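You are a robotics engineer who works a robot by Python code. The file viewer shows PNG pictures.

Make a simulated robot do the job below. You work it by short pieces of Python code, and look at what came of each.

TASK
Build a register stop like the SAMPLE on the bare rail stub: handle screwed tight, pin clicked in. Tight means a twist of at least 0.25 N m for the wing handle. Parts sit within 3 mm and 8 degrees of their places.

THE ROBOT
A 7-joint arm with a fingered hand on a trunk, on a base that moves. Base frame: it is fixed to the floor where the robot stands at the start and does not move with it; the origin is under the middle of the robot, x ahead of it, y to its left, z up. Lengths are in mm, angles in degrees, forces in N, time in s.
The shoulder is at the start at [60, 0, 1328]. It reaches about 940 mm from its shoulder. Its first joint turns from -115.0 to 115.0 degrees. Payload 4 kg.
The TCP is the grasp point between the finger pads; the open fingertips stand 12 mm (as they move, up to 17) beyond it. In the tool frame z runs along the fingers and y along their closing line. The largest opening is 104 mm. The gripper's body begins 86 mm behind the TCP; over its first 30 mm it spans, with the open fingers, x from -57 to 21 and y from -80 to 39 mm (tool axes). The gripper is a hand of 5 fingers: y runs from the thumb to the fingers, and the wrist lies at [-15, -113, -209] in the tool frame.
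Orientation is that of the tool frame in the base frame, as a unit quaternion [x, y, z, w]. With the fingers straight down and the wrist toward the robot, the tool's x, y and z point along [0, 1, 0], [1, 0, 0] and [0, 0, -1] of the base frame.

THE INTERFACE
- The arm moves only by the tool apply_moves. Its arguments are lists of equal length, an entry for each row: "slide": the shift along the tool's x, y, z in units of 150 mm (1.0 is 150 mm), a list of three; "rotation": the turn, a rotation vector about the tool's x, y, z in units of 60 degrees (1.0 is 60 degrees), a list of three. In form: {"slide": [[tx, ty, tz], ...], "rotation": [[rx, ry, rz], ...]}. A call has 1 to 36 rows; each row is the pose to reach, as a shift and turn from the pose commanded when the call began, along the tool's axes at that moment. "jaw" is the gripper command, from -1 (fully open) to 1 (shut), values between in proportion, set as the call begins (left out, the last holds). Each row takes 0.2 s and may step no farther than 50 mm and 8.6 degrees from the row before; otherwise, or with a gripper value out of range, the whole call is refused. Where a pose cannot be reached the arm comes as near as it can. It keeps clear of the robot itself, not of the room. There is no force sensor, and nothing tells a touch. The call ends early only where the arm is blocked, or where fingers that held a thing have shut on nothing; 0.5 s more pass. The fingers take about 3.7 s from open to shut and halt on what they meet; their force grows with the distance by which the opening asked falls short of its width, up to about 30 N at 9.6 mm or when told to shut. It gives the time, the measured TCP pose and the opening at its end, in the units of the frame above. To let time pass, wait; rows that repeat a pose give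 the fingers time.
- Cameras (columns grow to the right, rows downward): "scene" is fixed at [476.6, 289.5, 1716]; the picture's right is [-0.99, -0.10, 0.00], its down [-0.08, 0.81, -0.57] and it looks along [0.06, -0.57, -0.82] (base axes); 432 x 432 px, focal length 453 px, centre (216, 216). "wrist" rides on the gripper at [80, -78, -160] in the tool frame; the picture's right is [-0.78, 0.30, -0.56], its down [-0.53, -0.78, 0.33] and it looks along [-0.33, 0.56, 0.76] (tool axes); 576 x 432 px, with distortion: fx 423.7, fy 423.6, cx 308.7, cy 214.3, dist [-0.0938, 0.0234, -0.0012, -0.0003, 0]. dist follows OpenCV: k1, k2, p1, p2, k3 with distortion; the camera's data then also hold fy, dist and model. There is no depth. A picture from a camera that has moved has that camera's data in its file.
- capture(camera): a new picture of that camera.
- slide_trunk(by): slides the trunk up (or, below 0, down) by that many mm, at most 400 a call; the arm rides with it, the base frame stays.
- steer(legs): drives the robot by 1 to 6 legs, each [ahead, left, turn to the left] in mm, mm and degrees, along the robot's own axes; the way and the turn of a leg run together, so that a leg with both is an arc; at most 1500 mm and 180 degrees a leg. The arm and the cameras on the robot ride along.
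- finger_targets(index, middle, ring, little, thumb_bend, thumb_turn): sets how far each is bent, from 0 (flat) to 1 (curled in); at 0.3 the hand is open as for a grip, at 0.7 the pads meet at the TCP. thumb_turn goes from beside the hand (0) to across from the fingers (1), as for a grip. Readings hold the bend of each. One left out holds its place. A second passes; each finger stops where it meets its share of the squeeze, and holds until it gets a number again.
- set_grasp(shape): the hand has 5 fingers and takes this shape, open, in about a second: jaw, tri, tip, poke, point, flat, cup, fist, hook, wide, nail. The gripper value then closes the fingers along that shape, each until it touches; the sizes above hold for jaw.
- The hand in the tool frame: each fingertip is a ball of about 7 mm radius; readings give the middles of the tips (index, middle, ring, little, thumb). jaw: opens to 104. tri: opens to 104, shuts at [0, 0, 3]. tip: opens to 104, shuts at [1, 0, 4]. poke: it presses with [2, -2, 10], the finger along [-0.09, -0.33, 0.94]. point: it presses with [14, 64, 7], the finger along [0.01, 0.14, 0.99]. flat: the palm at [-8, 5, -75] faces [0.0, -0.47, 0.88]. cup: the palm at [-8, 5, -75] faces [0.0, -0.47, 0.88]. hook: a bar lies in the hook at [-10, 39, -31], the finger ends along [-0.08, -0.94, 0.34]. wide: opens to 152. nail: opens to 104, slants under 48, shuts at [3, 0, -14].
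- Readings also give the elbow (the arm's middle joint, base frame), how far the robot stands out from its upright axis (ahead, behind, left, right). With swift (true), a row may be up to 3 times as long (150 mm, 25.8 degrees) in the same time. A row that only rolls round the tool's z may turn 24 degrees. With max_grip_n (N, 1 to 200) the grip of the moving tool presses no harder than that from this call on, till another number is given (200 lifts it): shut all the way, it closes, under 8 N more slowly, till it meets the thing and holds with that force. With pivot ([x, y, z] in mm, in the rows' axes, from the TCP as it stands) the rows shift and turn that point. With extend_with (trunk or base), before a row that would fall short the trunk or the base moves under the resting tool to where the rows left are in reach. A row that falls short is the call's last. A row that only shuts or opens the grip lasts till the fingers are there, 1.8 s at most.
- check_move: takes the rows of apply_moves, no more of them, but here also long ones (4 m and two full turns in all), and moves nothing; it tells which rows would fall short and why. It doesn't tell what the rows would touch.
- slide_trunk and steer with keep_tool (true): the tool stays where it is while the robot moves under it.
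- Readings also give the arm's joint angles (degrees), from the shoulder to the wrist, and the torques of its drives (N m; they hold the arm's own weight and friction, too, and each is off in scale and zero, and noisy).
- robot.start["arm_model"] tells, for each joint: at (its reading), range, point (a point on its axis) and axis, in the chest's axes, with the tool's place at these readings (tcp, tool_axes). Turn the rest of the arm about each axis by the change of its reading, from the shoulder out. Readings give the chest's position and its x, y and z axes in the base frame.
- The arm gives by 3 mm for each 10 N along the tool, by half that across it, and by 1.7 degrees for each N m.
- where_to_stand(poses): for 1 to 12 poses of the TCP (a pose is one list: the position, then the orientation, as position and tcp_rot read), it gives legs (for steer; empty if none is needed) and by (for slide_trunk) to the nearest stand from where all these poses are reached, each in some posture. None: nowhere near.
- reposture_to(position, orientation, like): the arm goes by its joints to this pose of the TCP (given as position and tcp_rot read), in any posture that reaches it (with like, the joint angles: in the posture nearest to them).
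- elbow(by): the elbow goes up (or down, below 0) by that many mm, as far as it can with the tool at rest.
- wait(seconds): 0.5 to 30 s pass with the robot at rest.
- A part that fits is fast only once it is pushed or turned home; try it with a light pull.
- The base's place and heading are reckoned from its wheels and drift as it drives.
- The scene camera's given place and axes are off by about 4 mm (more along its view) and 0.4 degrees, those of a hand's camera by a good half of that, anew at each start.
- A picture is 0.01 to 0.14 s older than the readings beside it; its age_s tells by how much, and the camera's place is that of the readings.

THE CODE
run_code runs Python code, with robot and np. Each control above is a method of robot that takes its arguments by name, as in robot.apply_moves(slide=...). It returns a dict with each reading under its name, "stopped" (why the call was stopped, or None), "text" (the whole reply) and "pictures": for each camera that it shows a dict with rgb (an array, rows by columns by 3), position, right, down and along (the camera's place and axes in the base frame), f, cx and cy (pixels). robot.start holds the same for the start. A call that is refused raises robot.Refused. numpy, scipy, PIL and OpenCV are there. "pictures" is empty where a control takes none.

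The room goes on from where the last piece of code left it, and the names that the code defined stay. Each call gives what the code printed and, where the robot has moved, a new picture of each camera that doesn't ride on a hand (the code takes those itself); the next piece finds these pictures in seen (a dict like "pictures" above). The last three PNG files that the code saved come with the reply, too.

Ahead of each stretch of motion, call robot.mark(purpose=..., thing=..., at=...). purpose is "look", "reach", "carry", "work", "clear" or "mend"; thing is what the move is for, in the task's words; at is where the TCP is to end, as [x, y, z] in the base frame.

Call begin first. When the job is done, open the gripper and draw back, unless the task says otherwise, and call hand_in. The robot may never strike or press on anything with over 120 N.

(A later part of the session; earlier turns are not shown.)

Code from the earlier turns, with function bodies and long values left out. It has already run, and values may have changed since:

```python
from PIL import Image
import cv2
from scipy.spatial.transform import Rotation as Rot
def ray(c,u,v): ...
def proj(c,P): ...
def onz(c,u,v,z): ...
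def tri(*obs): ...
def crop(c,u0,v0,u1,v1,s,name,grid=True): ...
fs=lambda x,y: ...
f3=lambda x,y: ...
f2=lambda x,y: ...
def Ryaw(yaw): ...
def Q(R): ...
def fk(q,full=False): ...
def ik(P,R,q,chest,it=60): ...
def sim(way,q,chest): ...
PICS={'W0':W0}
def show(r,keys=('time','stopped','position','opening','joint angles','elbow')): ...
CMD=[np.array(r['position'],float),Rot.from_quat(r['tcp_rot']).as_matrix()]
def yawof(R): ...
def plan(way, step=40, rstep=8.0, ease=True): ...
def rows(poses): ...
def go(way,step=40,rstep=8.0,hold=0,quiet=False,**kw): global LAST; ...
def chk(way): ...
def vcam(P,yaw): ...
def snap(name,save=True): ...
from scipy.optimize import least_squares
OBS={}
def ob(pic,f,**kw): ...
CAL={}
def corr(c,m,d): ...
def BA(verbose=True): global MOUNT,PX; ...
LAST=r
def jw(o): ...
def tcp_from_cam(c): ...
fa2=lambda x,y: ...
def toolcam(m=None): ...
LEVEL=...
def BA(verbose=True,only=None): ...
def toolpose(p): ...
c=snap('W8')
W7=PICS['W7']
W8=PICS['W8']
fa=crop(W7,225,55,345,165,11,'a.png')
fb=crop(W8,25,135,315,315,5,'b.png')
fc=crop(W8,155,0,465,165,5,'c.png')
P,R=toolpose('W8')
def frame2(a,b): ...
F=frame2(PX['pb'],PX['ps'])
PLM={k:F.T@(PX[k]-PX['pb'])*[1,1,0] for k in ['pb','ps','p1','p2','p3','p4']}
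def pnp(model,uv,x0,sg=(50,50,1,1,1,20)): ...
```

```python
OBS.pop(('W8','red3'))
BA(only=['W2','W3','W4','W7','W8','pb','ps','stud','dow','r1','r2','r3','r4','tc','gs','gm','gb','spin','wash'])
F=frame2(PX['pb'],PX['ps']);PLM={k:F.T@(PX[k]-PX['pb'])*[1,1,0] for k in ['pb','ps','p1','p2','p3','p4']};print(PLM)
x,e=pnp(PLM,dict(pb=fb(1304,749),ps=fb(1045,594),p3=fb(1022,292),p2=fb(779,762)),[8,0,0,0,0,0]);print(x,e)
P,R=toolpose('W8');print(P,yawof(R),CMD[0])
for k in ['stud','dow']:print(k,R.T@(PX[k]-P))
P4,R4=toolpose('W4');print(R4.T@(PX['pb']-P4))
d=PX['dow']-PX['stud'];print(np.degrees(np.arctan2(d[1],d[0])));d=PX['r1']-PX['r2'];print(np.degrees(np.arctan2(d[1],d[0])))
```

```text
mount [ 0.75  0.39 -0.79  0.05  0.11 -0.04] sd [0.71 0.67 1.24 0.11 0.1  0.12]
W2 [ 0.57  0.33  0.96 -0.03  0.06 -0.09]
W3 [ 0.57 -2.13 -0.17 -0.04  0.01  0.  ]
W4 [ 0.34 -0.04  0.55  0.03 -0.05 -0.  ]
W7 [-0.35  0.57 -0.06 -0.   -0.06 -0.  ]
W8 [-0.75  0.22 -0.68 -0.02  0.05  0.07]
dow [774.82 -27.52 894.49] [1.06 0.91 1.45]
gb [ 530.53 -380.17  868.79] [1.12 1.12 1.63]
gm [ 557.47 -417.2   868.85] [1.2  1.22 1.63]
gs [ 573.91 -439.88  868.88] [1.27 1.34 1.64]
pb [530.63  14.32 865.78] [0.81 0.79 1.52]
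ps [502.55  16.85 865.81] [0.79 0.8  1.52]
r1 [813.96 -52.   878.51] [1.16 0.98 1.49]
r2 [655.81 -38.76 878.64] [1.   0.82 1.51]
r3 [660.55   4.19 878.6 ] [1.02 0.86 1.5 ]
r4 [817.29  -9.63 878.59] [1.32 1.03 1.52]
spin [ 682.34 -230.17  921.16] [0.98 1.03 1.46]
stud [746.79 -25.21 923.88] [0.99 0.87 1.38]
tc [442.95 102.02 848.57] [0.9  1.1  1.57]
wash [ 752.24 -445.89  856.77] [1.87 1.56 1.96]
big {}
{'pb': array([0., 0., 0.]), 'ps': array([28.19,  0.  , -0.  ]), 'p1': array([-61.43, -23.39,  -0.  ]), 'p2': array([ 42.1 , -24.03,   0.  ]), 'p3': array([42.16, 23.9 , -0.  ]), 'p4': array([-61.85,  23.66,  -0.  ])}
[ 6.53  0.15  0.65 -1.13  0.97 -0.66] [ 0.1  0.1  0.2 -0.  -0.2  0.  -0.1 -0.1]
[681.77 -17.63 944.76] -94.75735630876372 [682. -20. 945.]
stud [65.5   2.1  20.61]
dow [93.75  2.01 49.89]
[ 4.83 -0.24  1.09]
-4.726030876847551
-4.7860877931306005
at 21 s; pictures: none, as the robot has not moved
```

```python
from scipy.ndimage import map_coordinates
def ortho(c,P,half,res):
    g=np.arange(-half,half+1e-6,res);X,Y=np.meshgrid(g,g)
    uv=proj(c,np.c_[X.ravel()+P[0],-Y.ravel()+P[1],np.full(X.size,P[2])])
    return np.stack([map_coordinates(c['rgb'][...,k].astype(np.float32),[uv[:,1],uv[:,0]],order=3,mode='constant').reshape(X.shape) for k in range(3)],-1)
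def track(new,ref,keys,half=6,srch=7,res=.25,thr=.85):
    c=corr(PICS[new],MOUNT,np.zeros(6));out={}
    for k in keys:
        P=PX[k];u=proj(c,P)[0]
        if not(8<u[0]<568 and 8<u[1]<424):continue
        Pr=onz(CAL[ref],*OBS[ref,k],P[2]) if (ref,k) in OBS else P
        m=cv2.matchTemplate(ortho(c,P,half+srch,res),ortho(CAL[ref],Pr,half,res),cv2.TM_CCOEFF_NORMED)
        j,i=np.unravel_index(m.argmax(),m.shape)
        if m.max()>thr and 0<i<m.shape[1]-1 and 0<j<m.shape[0]-1:
            di=.5*(m[j,i-1]-m[j,i+1])/(m[j,i-1]-2*m[j,i]+m[j,i+1]);dj=.5*(m[j-1,i]-m[j+1,i])/(m[j-1,i]-2*m[j,i]+m[j+1,i])
            out[k]=tuple(proj(c,P+[(i+di)*res-srch,-((j+dj)*res-srch),0])[0])
    return out
def locate(new,uv):
    c=PICS[new];ks=list(uv)
    def res(d): return np.r_[(proj(corr(c,MOUNT,d),[PX[k] for k in ks])-np.array([uv[k] for k in ks])).ravel()/.35,d/np.r_[1.3,1.3,1.3,.1,.1,.1]]
    s=least_squares(res,np.zeros(6),loss='soft_l1',f_scale=2);CAL[new]=corr(c,MOUNT,s.x)
    P,R=toolpose(new)
    print('loc',new,P,'yaw',round(yawof(R),2),'tilt',np.degrees(R[:2,2]),'-cmd',P-c['cmd'][0],{k:round(float(e),1) for k,e in zip(ks,np.linalg.norm(s.fun[:-6].reshape(-1,2),axis=1)*.35)})
    return P,R
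HOLE=np.array([6.53,.15,0]);STUD=PX['stud'].copy()
tgt=STUD-Ryaw(-95.4)@HOLE;tgt[2]=932;print(tgt)
CMD[0]=CMD[0]+[-0.3,2.0,0]
r=go([((725,-23,940),-95.5),(tgt,-95.6)],step=25)
c=snap('W9')
P,R=locate('W9',track('W9','W8',['dow','r1','nut1','sb3','sb4','spin','gb','gm','b3']))
fa=crop(c,165,175,365,375,7,'a.png')
```

```text
[740.3  -24.44 932.  ]
{'time': 22.0, 'stopped': None, 'position': [741.3, -25.7, 932.5], 'opening': 38.8, 'joint angles': [15.3, 68.1, 46.1, 69.5, 103.2, -87.9, -42.5], 'elbow': [480.5, -83.5, 1308.5]} yaw -95.5 z-tilt [-0.23  0.01]
  meas-cmd [ 1.   -1.26  0.5 ] tq [-0.48, -16.77, 6.33, -7.35, -0.46, -0.34, 0.05]
loc W9 [740.48 -24.18 931.05] yaw -95.33 tilt [-0.2  -0.19] -cmd [ 0.18  0.26 -0.95] {'r1': 11.1, 'nut1': 0.4, 'sb4': 0.5, 'spin': 0.4, 'gb': 0.2, 'gm': 0.1, 'b3': 0.6}
at 22 s; pictures: scene, w.png, a.png
```

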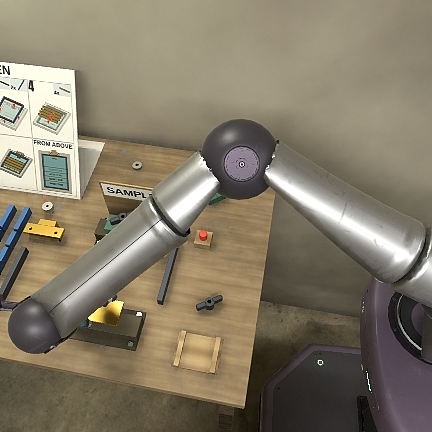

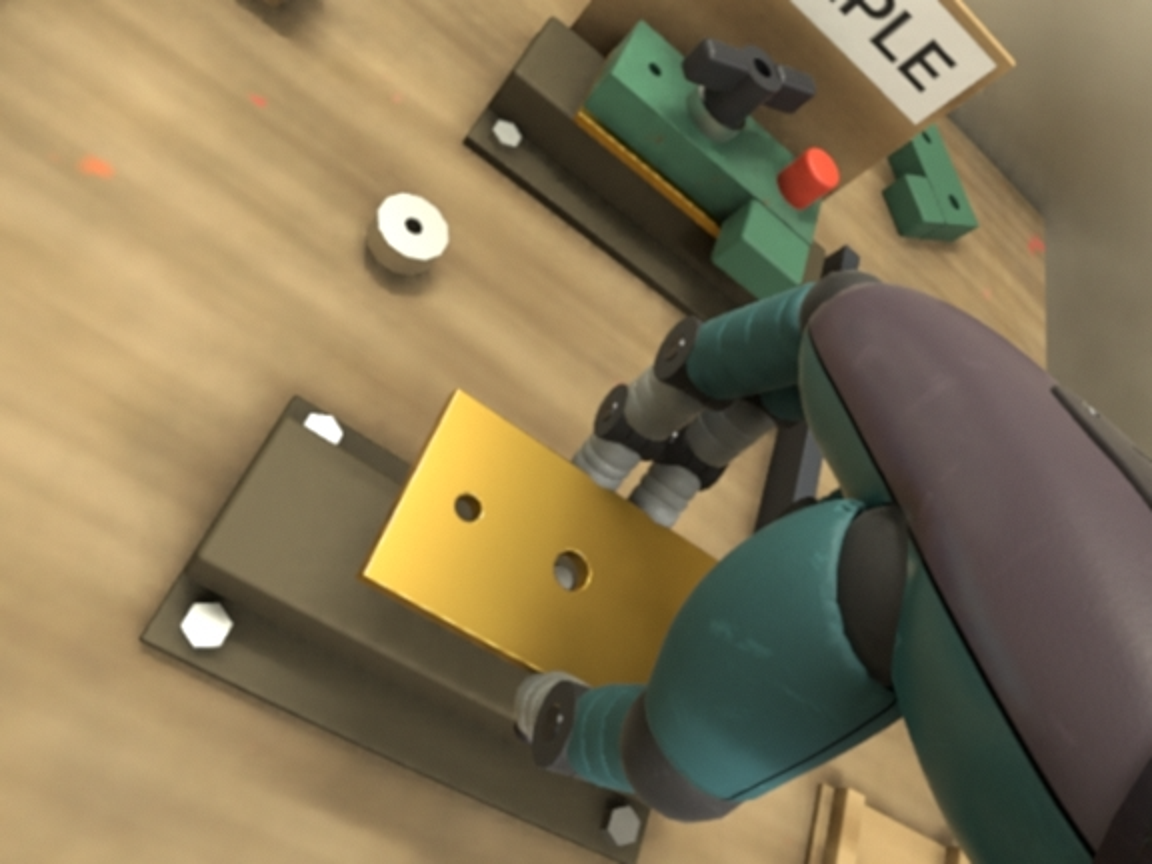

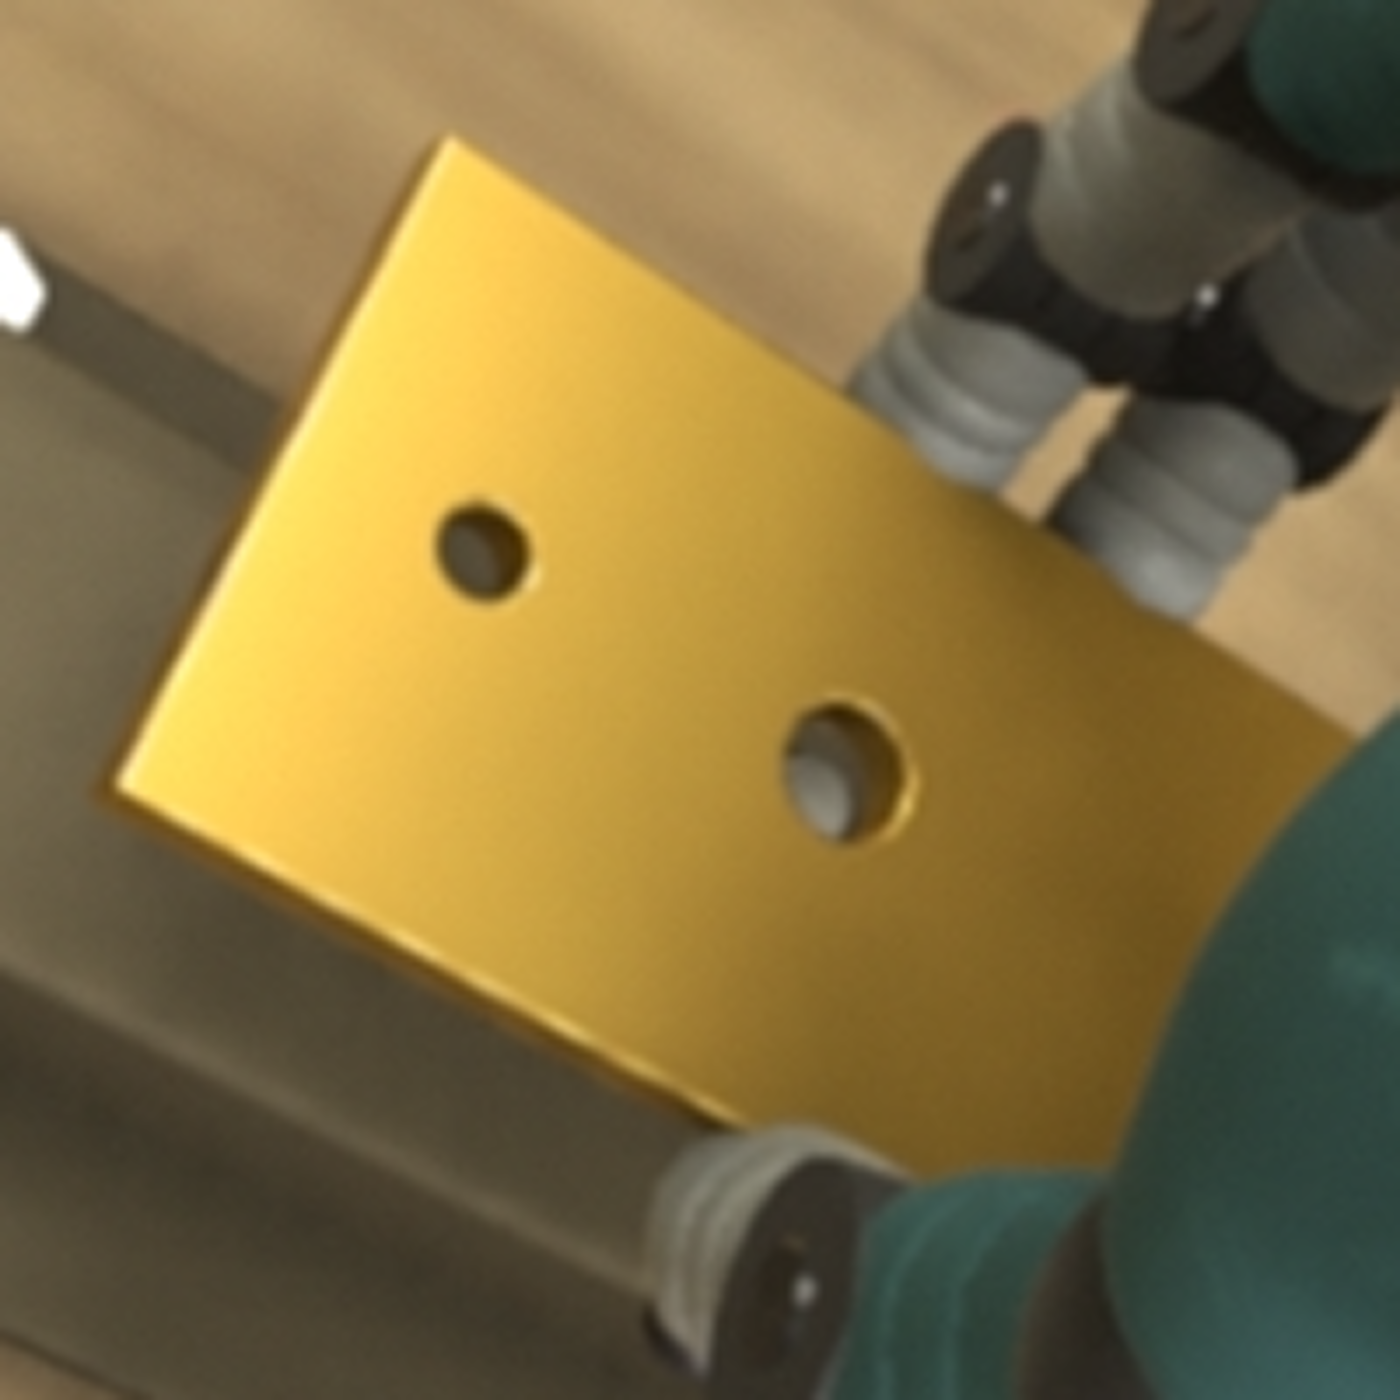

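```python
uv=track('W9','W8',['nut1','sb4','spin','gb','gm','b3']);uv['b4']=f2(207,624.5);uv['r4']=f2(195,555)
P,R=locate('W9',uv)
for k,v in uv.items():OBS['W9',k]=v
print(proj(CAL['W9'],PX['stud']),fa(808,797),R.T@(STUD-P))
robot.mark(purpose='carry',thing='yellow plate',at=[740,-24.5,883])
r=go([((739.9,-24.5,916),-95.6)],step=5)
c=snap('W10')
P,R=locate('W10',track('W10','W9',['b4','nut1','sb4','spin','gb','gm','b3']))
fa=crop(c,165,175,365,375,7,'a.png');print(R.T@(STUD-P),r['fingertips'])
```

```text
loc W9 [741.02 -24.61 931.24] yaw -95.44 tilt [-0.25 -0.11] -cmd [ 0.72 -0.17 -0.76] {'nut1': 0.3, 'sb4': 0.3, 'spin': 0.1, 'gb': 0.2, 'gm': 0.4, 'b3': 0.7, 'b4': 0.5, 'r4': 1.9}
[[279.24 288.4 ]] (280.0, 288.42857142857144) [5.83 0.03 7.33]
{'time': 23.7, 'stopped': None, 'position': [740.3, -25.0, 918.2], 'opening': 11.7, 'joint angles': [14.9, 69.5, 45.4, 69.4, 102.5, -87.0, -41.5], 'elbow': [485.0, -83.5, 1300.9]} yaw -95.5 z-tilt [ 0.11 -0.12]
  meas-cmd [ 0.4 -0.5  2.2] tq [0.6, -15.54, 5.44, -7.4, -0.65, 0.32, 0.12]
loc W10 [740.61 -23.5  917.5 ] yaw -95.47 tilt [ 0.04 -0.21] -cmd [0.71 1.   1.5 ] {'b4': 0.4, 'nut1': 0.3, 'sb4': 0.1, 'spin': 0.3, 'gb': 0.1, 'gm': 0.3, 'b3': 0.5}
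[ 6.32  1.14 -6.37] [[6.6, 8.1, 1.9], [-8.4, 5.0, -0.4], [-25.0, -3.4, -65.5], [-36.7, -6.1, -69.5], [-1.0, -4.4, -0.7]]
at 24 s; pictures: scene, w.png, a.png
```

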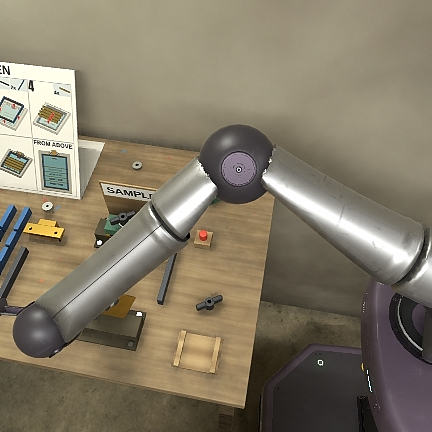

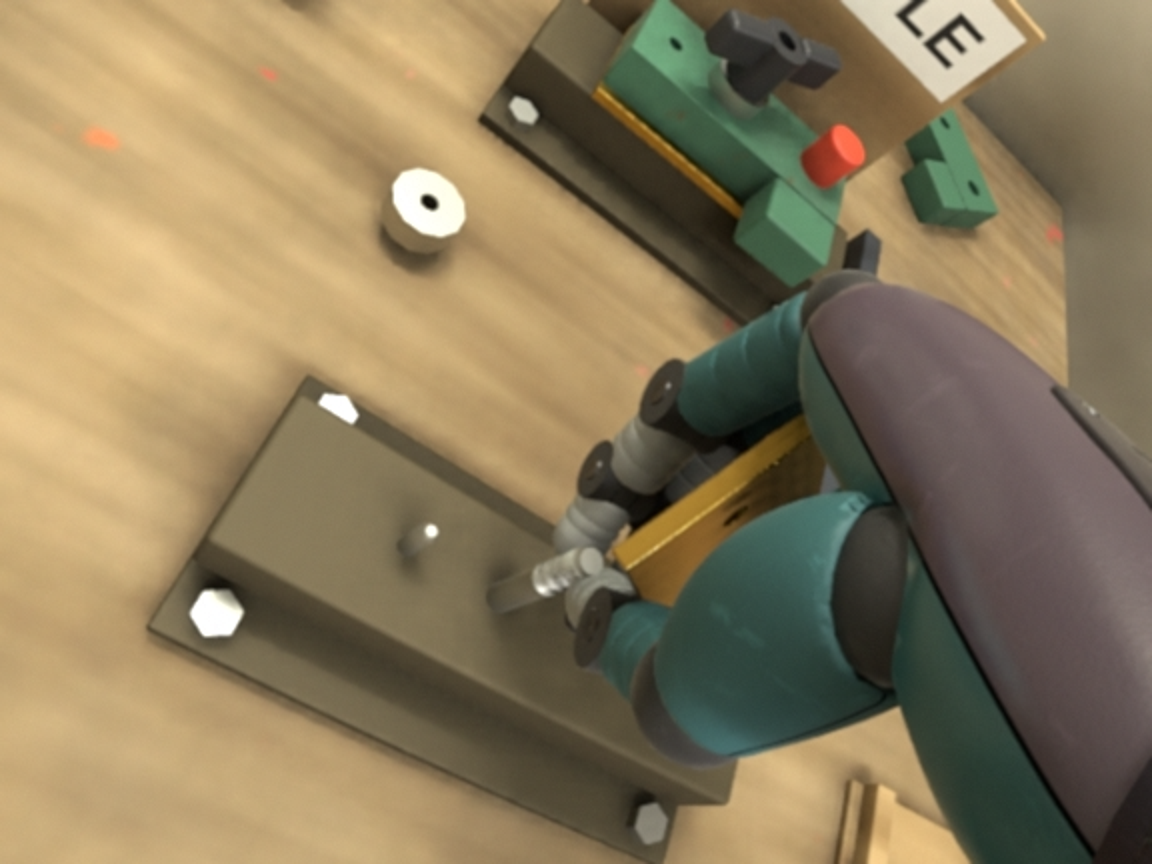

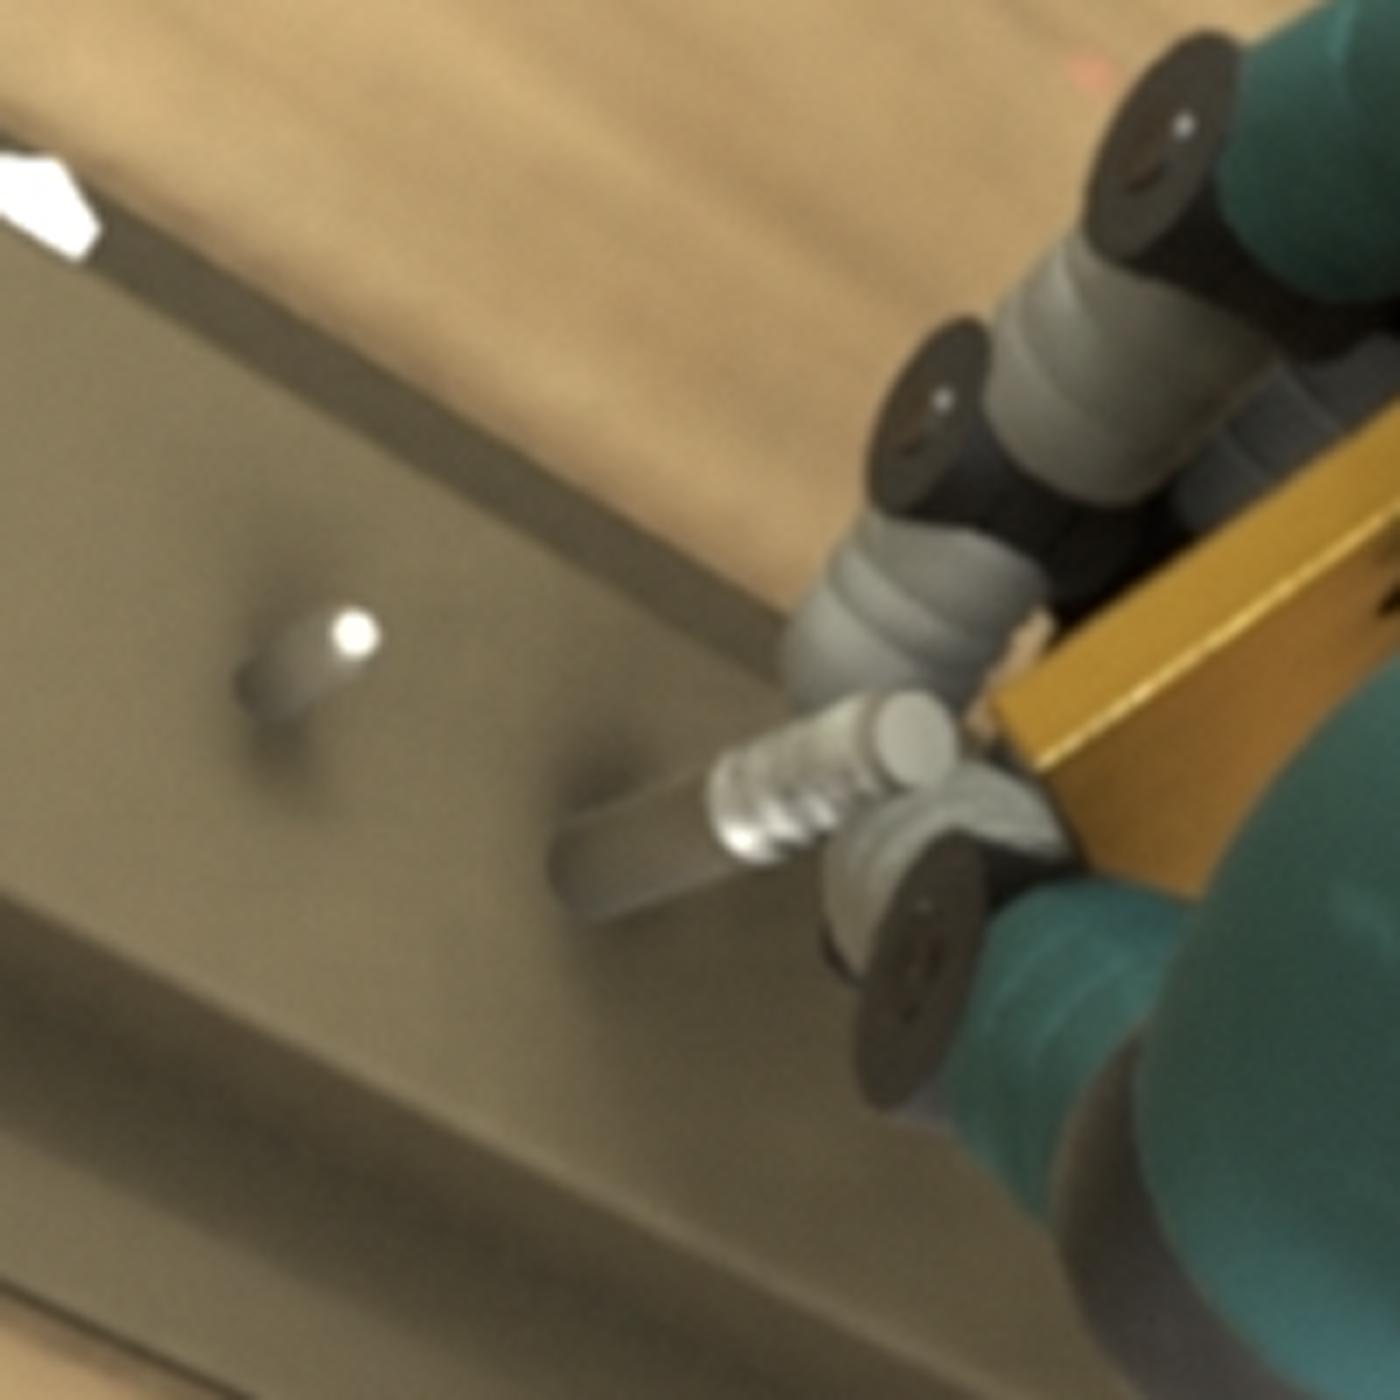

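```python
S1=robot.capture(camera='scene')['pictures']['scene'];PICS['S1']=S1
c=snap('W11',False)
fa=crop(S1,60,280,160,360,14,'a.png')
fb=crop(c,270,180,450,350,8,'b.png')
im=np.clip((np.array(Image.open('b.png'))/255.)**0.55*255,0,255).astype(np.uint8);Image.fromarray(im).save('b.png')
print(LAST['text'])
print(np.abs(c['rgb'].astype(int)-PICS['W10']['rgb']).mean())
```

```text
time: 23.7
position: [740.3, -25.0, 918.2]
tcp_rot: [0.999, -0.048, 0.001, 0.001]
opening: 11.7
shape: tri
bend: [0.71, 0.72, 1.0, 1.0, 0.66, 1.0]
fingertips: [[6.6, 8.1, 1.9], [-8.4, 5.0, -0.4], [-25.0, -3.4, -65.5], [-36.7, -6.1, -69.5], [-1.0, -4.4, -0.7]]
joint angles: [14.9, 69.5, 45.4, 69.4, 102.5, -87.0, -41.5]
joint torques: [0.6, -15.54, 5.44, -7.4, -0.65, 0.32, 0.12]
elbow: [485.0, -83.5, 1300.9]
joints allow a turn about the tool's z of: [250.0, -100.0]
trunk travel left (down, up): [-758.0, 232.0]
robot x, y, heading: [106.6, -2.0, -0.2]
stands out: [684.0, 276.0, 276.0, 276.0]
chest position: [109.3, 0.3, 1178.9]
chest axes: [[1.0, -0.0025, -0.0015], [0.0025, 1.0, -0.0007], [0.0015, 0.0007, 1.0]]
9.49525248628258
at 24 s; pictures: a.png, b.png
```

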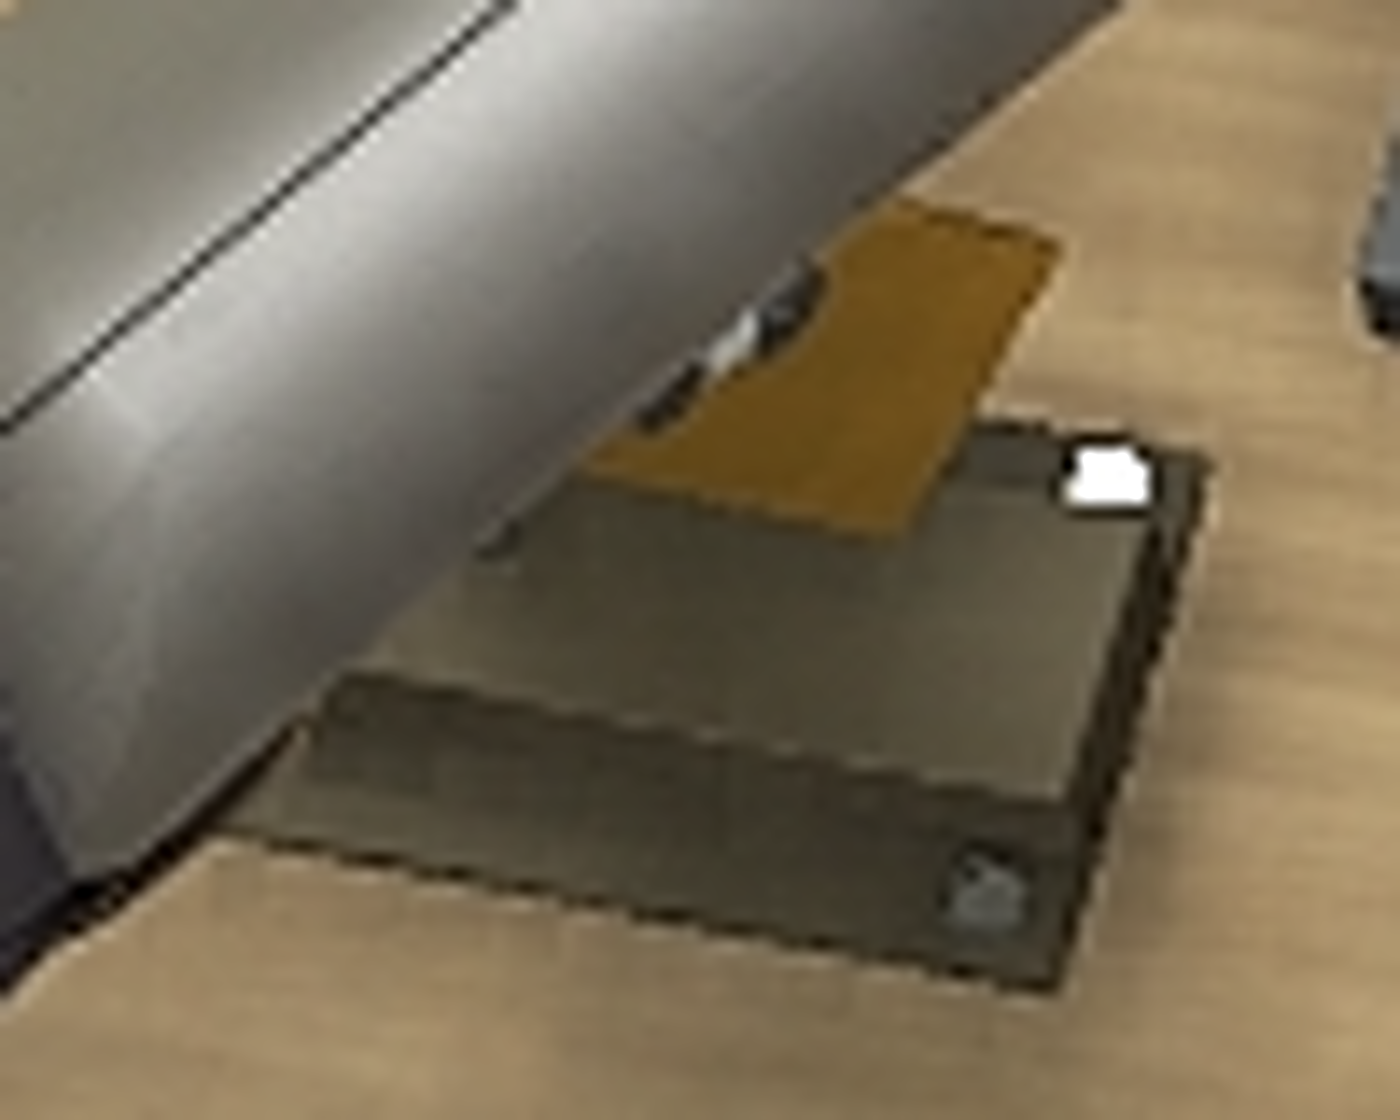

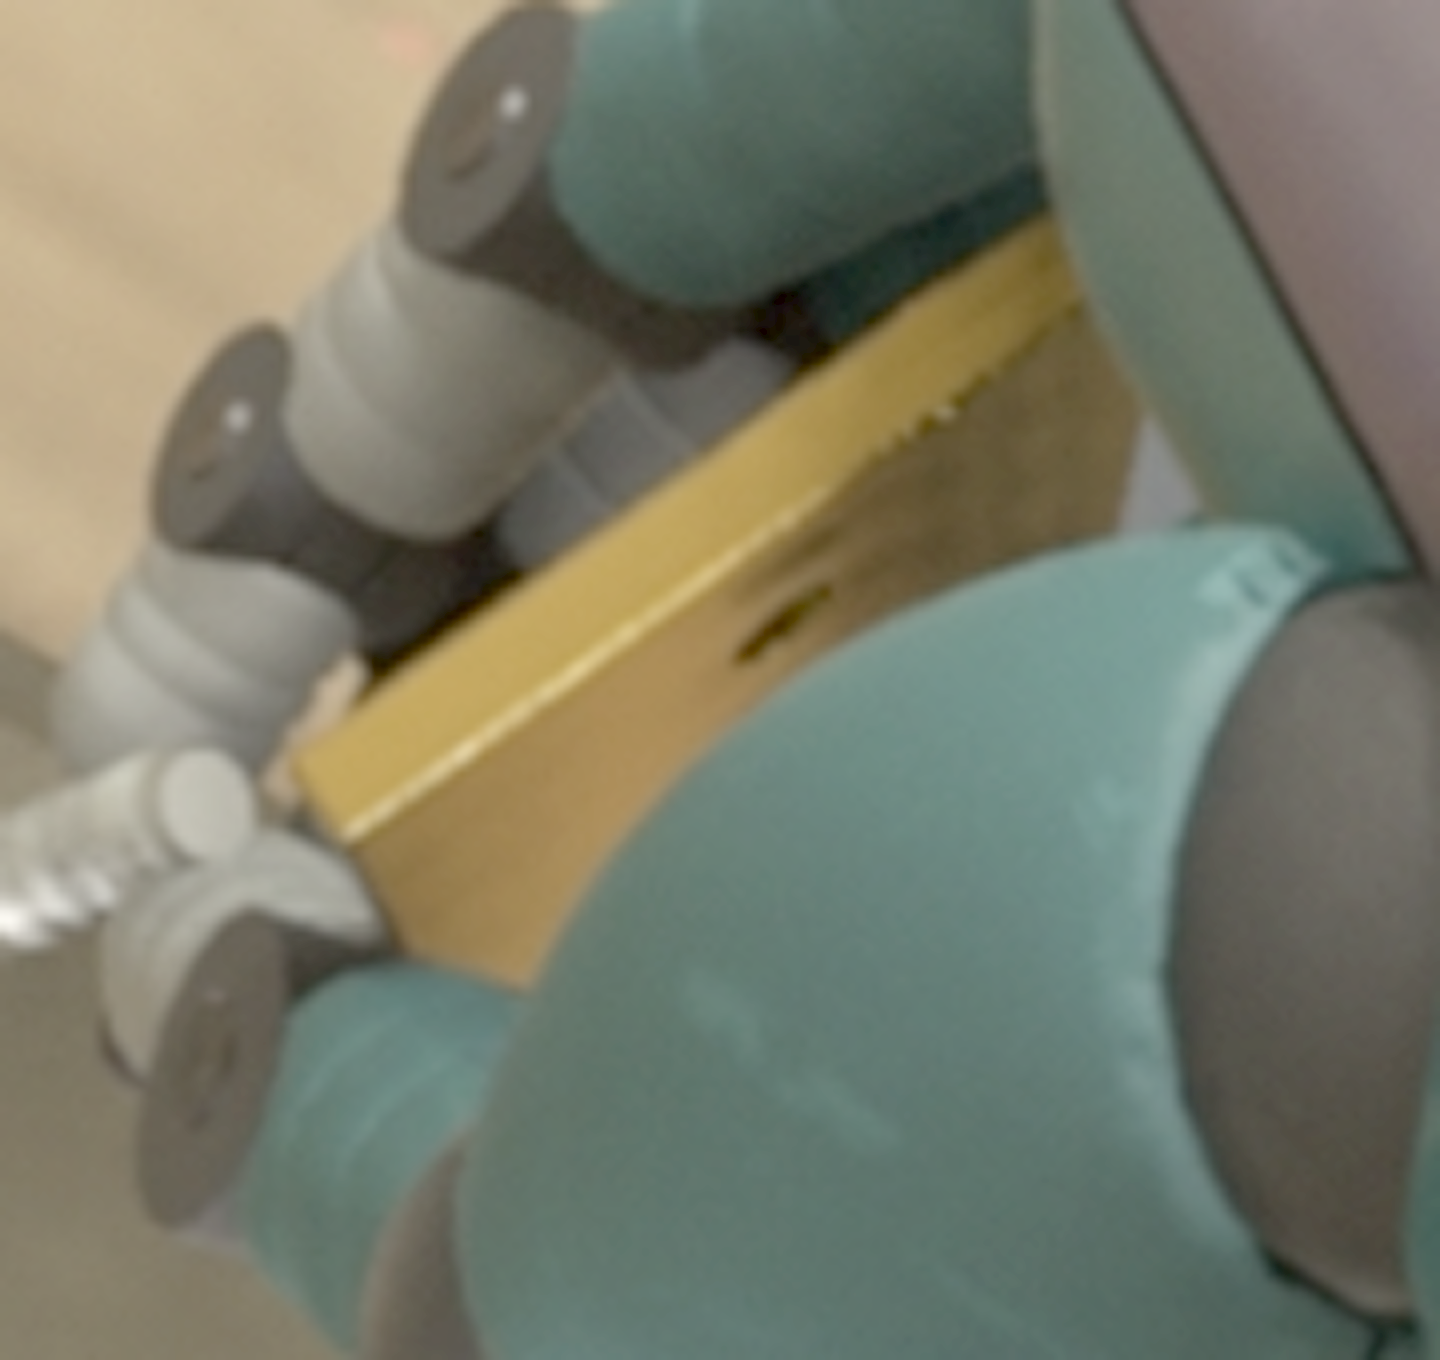

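```python
P,R=locate('W11',track('W11','W9',['b4','nut1','sb4','spin','gb','gm','b3']))
SC=CAL['S0'];t=toolcam()
def ldist(c,A,B,uv):
    a,b=proj(c,[A,B]);o,d=ray(c,*uv);n=np.cross(A-o,B-o);n/=np.linalg.norm(n);return (n@d)*c['f']
def res(x):
    Rm=Rot.from_rotvec(np.radians(x[3:6])).as_matrix();M={k:Rm@v+x[:3] for k,v in PLM.items()};Wd={k:P+R@v for k,v in M.items()}
    return np.r_[proj(t,M['p2'])[0]-fb(350,838),proj(t,M['p2']+Rm[:,2]*x[6])[0]-fb(297,765),proj(t,M['ps'])[0]-fb(783,625),
      ldist(t,M['p3'],M['p4'],fb(1145,415)),ldist(t,M['p3'],M['p4'],fb(1120,528)),ldist(t,M['p2'],M['p3'],fb(1085,300)),ldist(t,M['p2'],M['p1'],fb(400,945)),
      proj(SC,Wd['p4'])[0]-fa(1063,250),proj(SC,Wd['p1'])[0]-fa(897,542),ldist(SC,Wd['p1'],Wd['p2'],fa(575,468)),ldist(SC,Wd['p3'],Wd['p4'],fa(895,207))]
s=least_squares(res,[-20,5,-25,-60,0,0,4.5]);print(s.x,s.fun)
x=s.x;Rm=Rot.from_rotvec(np.radians(x[3:6])).as_matrix();print(Rm)
for k,v in PLM.items():print(k,Rm@v+x[:3],P+R@(Rm@v+x[:3]))
XPL=x.copy()
```

```text
loc W11 [740.58 -23.47 917.49] yaw -95.47 tilt [ 0.05 -0.22] -cmd [0.68 1.03 1.49] {'b4': 0.4, 'nut1': 0.3, 'sb4': 0.2, 'spin': 0.2, 'gb': 0.1, 'gm': 0.3, 'b3': 0.5}
[-29.49  -0.8  -51.06 -78.34   0.98  -4.09   3.68] [-9.11 -1.61 -1.17 -0.2   5.25 14.72 -4.18  9.03  4.46  6.22 -0.89  1.54 14.01 -3.79 -2.47 -3.14]
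[[ 1.    0.04  0.05]
 [-0.06  0.2   0.98]
 [ 0.03 -0.98  0.2 ]]
pb [-29.49  -0.8  -51.06] [711.26 -19.67 968.51]
ps [ -1.36  -2.52 -50.23] [739.42 -20.64 967.71]
p1 [-91.74  -1.73 -29.97] [649.4  -12.89 947.34]
p2 [ 11.53  -8.18 -26.3 ] [752.82 -16.32 943.78]
p3 [ 13.56   1.41 -73.21] [753.88 -25.89 990.73]
p4 [-90.23   7.72 -76.04] [649.96 -22.27 993.45]
at 24 s; pictures: none, as the robot has not moved
```

```python
def res(x):
    Rm=Rot.from_rotvec(np.radians(x[3:6])).as_matrix();M={k:Rm@v+x[:3] for k,v in PLM.items()};Wd={k:P+R@v for k,v in M.items()}
    return np.r_[proj(t,M['p2'])[0]-fb(350,838),proj(t,M['p2']+Rm[:,2]*x[6])[0]-fb(297,765),proj(t,M['ps'])[0]-fb(783,625),
      ldist(t,M['p2'],M['p3'],fb(1085,300)),
      proj(SC,Wd['p4'])[0]-fa(1063,250),proj(SC,Wd['p1'])[0]-fa(897,542),ldist(SC,Wd['p1'],Wd['p2'],fa(575,468)),ldist(SC,Wd['p3'],Wd['p4'],fa(895,207))]
s=least_squares(res,[-20,5,-25,-60,0,0,4.5]);print(s.x,s.fun)
x=s.x;Rm=Rot.from_rotvec(np.radians(x[3:6])).as_matrix();print(Rm)
for k,v in PLM.items():print(k,Rm@v+x[:3],P+R@(Rm@v+x[:3]))
XPL=x.copy()
def draw(c,polys,name,s=3,box=None):
    im=cv2.resize(np.ascontiguousarray(c['rgb']),None,fx=s,fy=s,interpolation=cv2.INTER_CUBIC)
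    for pl in polys:
        uv=((proj(c,pl)+.5)*s-.5)
        cv2.polylines(im,[np.round(uv*8).astype(np.int32)],True,(255,0,255),1,cv2.LINE_AA,3)
    if box: im=im[box[1]*s:box[3]*s,box[0]*s:box[2]*s]
    Image.fromarray(im).save(name)
def circ(C,r,Rm=np.eye(3)): return [np.array(C)+Rm@np.array([r*np.cos(a),r*np.sin(a),0]) for a in np.linspace(0,6.283,40)]
pol=[[P+R@(Rm@(PLM[k]+[0,0,dz])+x[:3]) for k in ['p1','p2','p3','p4']] for dz in (0,x[6])]
draw(CAL['W11'],pol,'a.png',4,(250,130,530,400));draw(dict(SC,rgb=S1['rgb']),pol,'b.png',10,(60,270,160,360))
```

```text
[-20.08  13.87 -21.58 -42.16  52.79   4.95   4.23] [ 0.03  0.22 -0.14  0.1  -0.01 -0.62 -0.21  0.24  0.47  0.04 -0.12 -0.03 -0.09]
[[ 0.62 -0.37  0.69]
 [-0.23  0.76  0.61]
 [-0.75 -0.54  0.38]]
pb [-20.08  13.87 -21.58] [719.25 -35.28 939.1 ]
ps [ -2.62   7.28 -42.71] [737.24 -30.31 960.22]
p1 [-49.51  10.55  37.1 ] [690.33 -29.39 880.37]
p2 [ 14.86 -14.13 -40.14] [756.69 -10.67 957.6 ]
p3 [ -2.78  22.09 -66.1 ] [735.65 -44.94 983.67]
p4 [-67.13  46.22  11.98] [669.37 -63.13 905.6 ]
at 24 s; pictures: a.png, b.png
```

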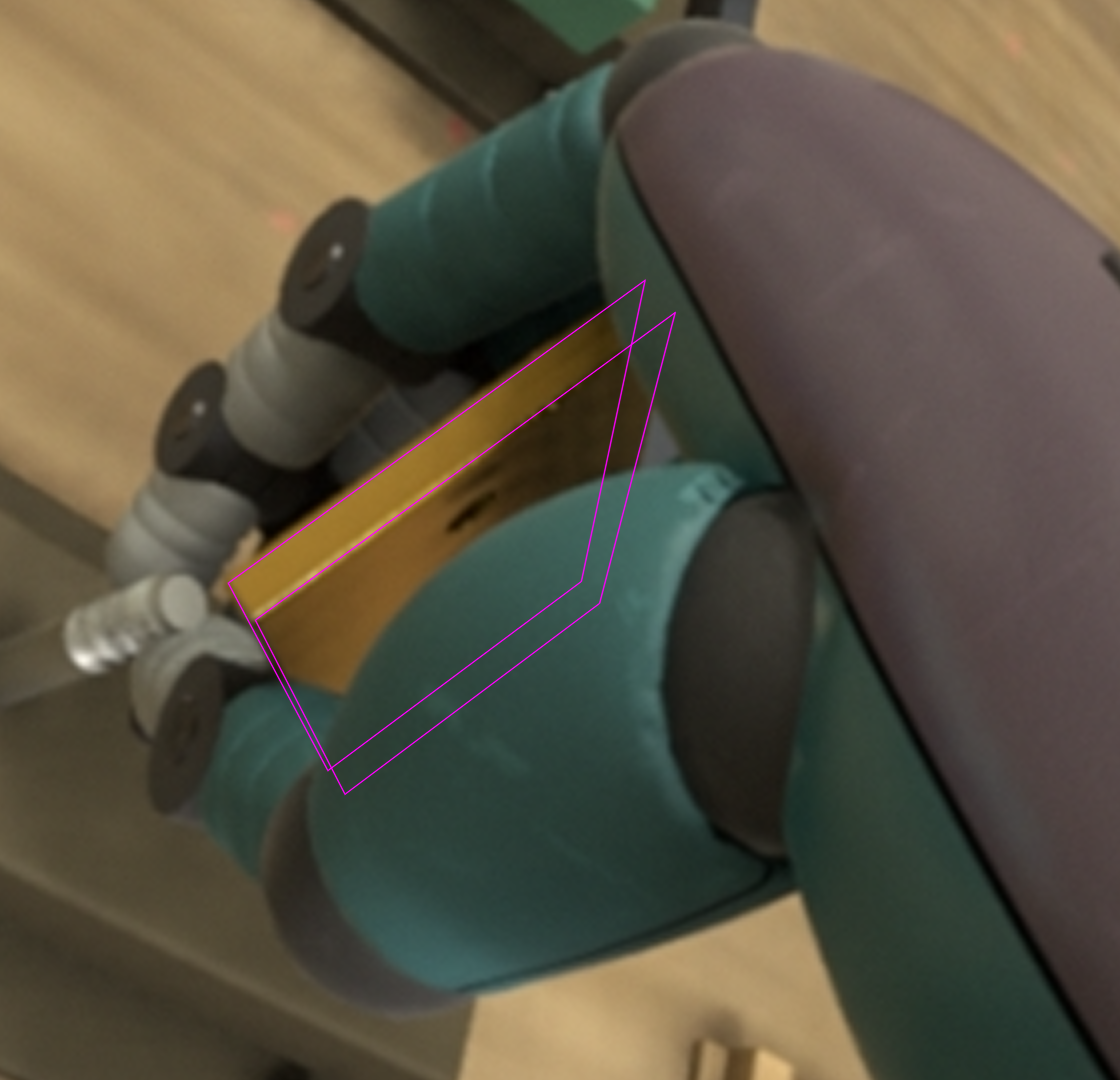

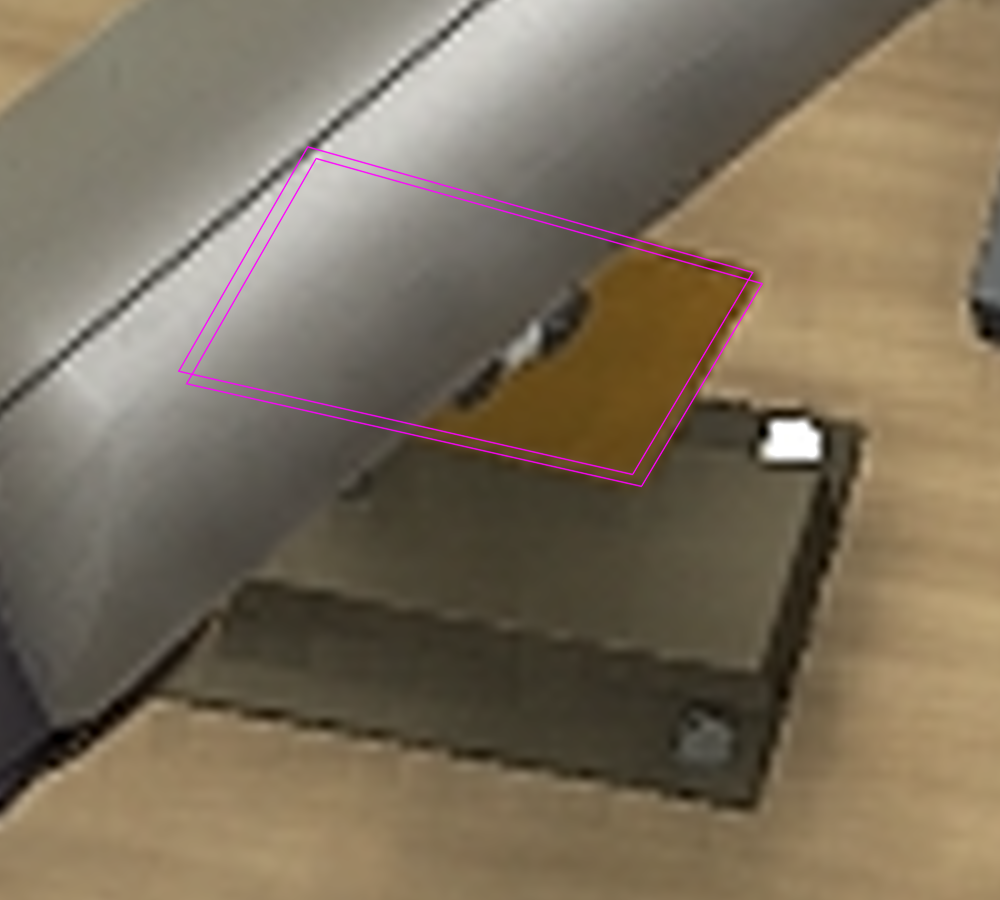

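```python
robot.mark(purpose='mend',thing='yellow plate',at=[740,-24.5,922])
r=go([((739.9,-24.5,922),-95.6)],step=3)
print(r['fingertips'],r['bend'])
c=snap('W12',False)
P,R=locate('W12',track('W12','W9',['b4','nut1','sb4','spin','gb','gm','b3']))
S2=robot.capture(camera='scene')['pictures']['scene']
def plpol(x,P,R):
    Rm=Rot.from_rotvec(np.radians(x[3:6])).as_matrix()
    return [[P+R@(Rm@(PLM[k]+[0,0,dz])+x[:3]) for k in ['p1','p2','p3','p4']] for dz in (0,4.1)]
pol=plpol(XPL,P,R)
draw(CAL['W12'],pol,'a.png',4,(250,130,530,400));draw(dict(SC,rgb=S2['rgb']),pol,'b.png',10,(60,270,160,360))
```

```text
{'time': 24.6, 'stopped': None, 'position': [737.4, -27.6, 919.5], 'opening': 5.0, 'joint angles': [15.3, 69.1, 45.4, 70.0, 102.7, -87.0, -41.5], 'elbow': [482.0, -86.1, 1303.2]} yaw -95.62 z-tilt [-0.13 -0.22]
  meas-cmd [-2.5 -3.1 -2.5] tq [-1.7, -19.03, 9.02, -9.08, -0.85, 0.51, 0.12]
[[7.7, 5.2, 2.7], [-9.2, 4.6, 2.2], [-25.0, -3.4, -65.5], [-36.7, -6.1, -69.5], [0.8, -3.0, -1.1]] [0.71, 0.71, 1.0, 1.0, 0.69, 1.0]
loc W12 [738.36 -26.72 918.84] yaw -95.61 tilt [-0.13 -0.22] -cmd [-1.54 -2.22 -3.16] {'b4': 0.4, 'nut1': 0.4, 'sb4': 0.1, 'spin': 0.1, 'gb': 0.2, 'gm': 0.4, 'b3': 0.5}
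at 25 s; pictures: scene, a.png, b.png
```

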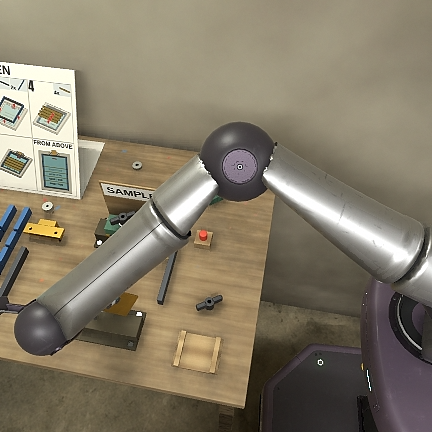

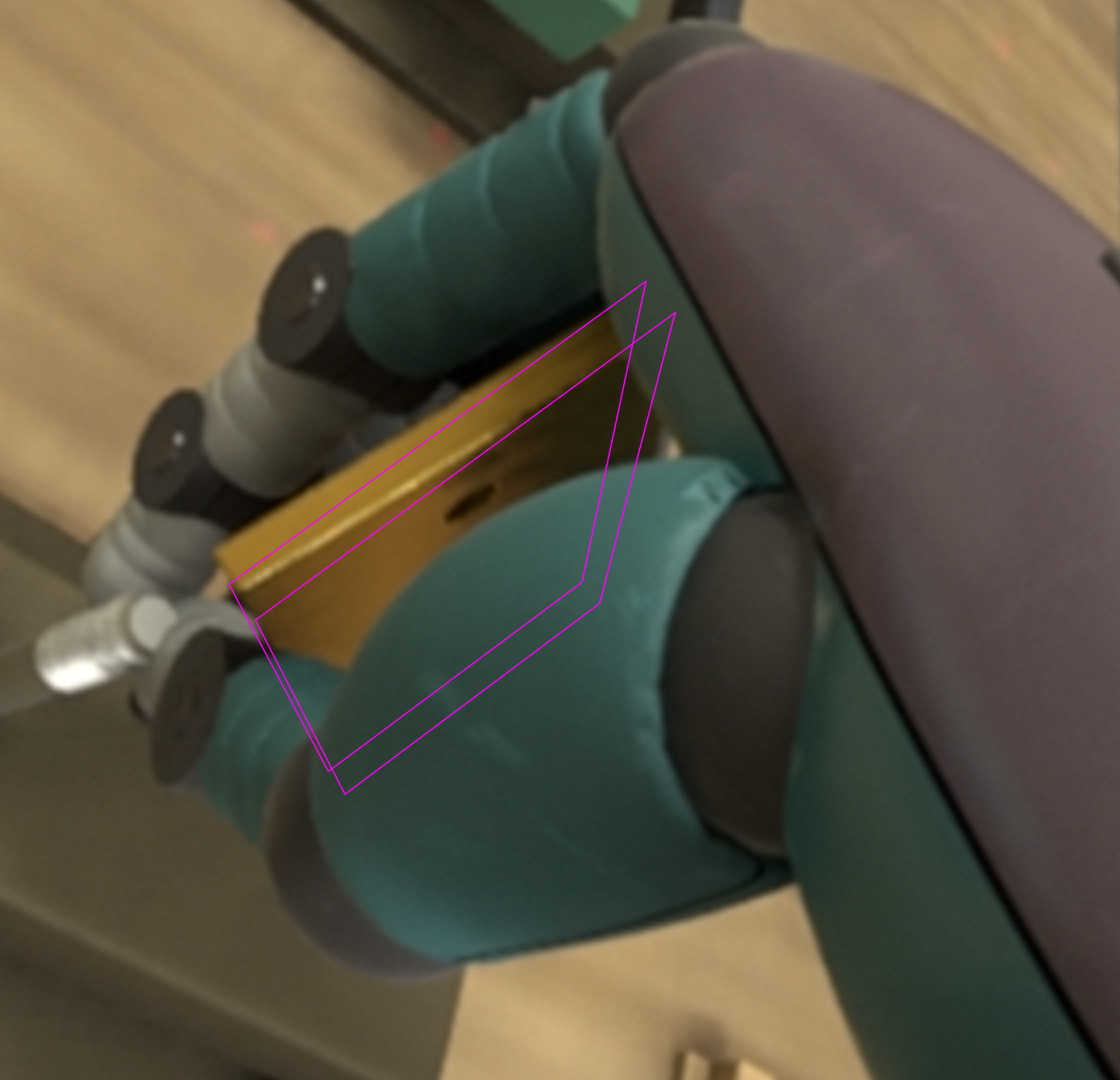

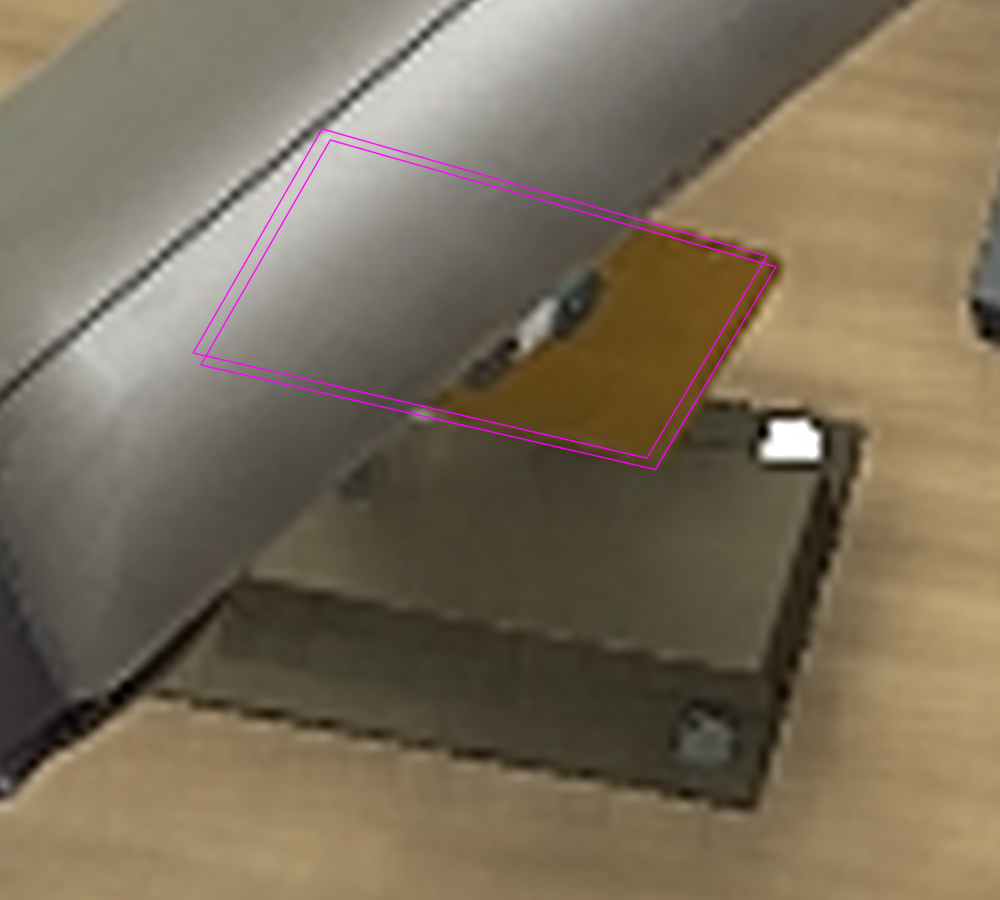

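```python
robot.mark(purpose='mend',thing='yellow plate',at=[728,-20,926])
r=go([((732,-24,923),-95.6),((727,-18,926),-95.6)],step=4)
print(r['fingertips'],r['bend'])
c=snap('W13',False)
P,R=locate('W13',track('W13','W9',['b4','nut1','sb4','spin','gb','gm','b3']))
S2=robot.capture(camera='scene')['pictures']['scene']
pol=plpol(XPL,P,R)
draw(CAL['W13'],pol,'a.png',4,(250,130,530,400));draw(dict(SC,rgb=S2['rgb']),pol,'b.png',10,(60,270,160,360))
```

```text
{'time': 26.6, 'stopped': None, 'position': [727.8, -18.9, 924.2], 'opening': 3.3, 'joint angles': [15.6, 67.5, 46.1, 73.1, 103.3, -87.2, -39.5], 'elbow': [480.1, -87.0, 1310.1]} yaw -95.5 z-tilt [0.12 0.11]
  meas-cmd [ 0.8 -0.9 -1.8] tq [-0.03, -16.76, 6.66, -6.89, -0.37, -0.49, 0.0]
[[7.7, 5.2, 2.7], [-7.5, 3.9, 2.9], [-25.0, -3.4, -65.5], [-36.7, -6.1, -69.5], [1.8, -2.7, 0.3]] [0.71, 0.71, 1.0, 1.0, 0.69, 1.0]
loc W13 [727.72 -17.65 924.81] yaw -95.46 tilt [ 0.01 -0.05] -cmd [ 0.72  0.35 -1.19] {'b4': 0.4, 'nut1': 0.3, 'sb4': 0.1, 'spin': 0.2, 'gb': 0.1, 'gm': 0.3, 'b3': 0.5}
at 27 s; pictures: scene, a.png, b.png
```

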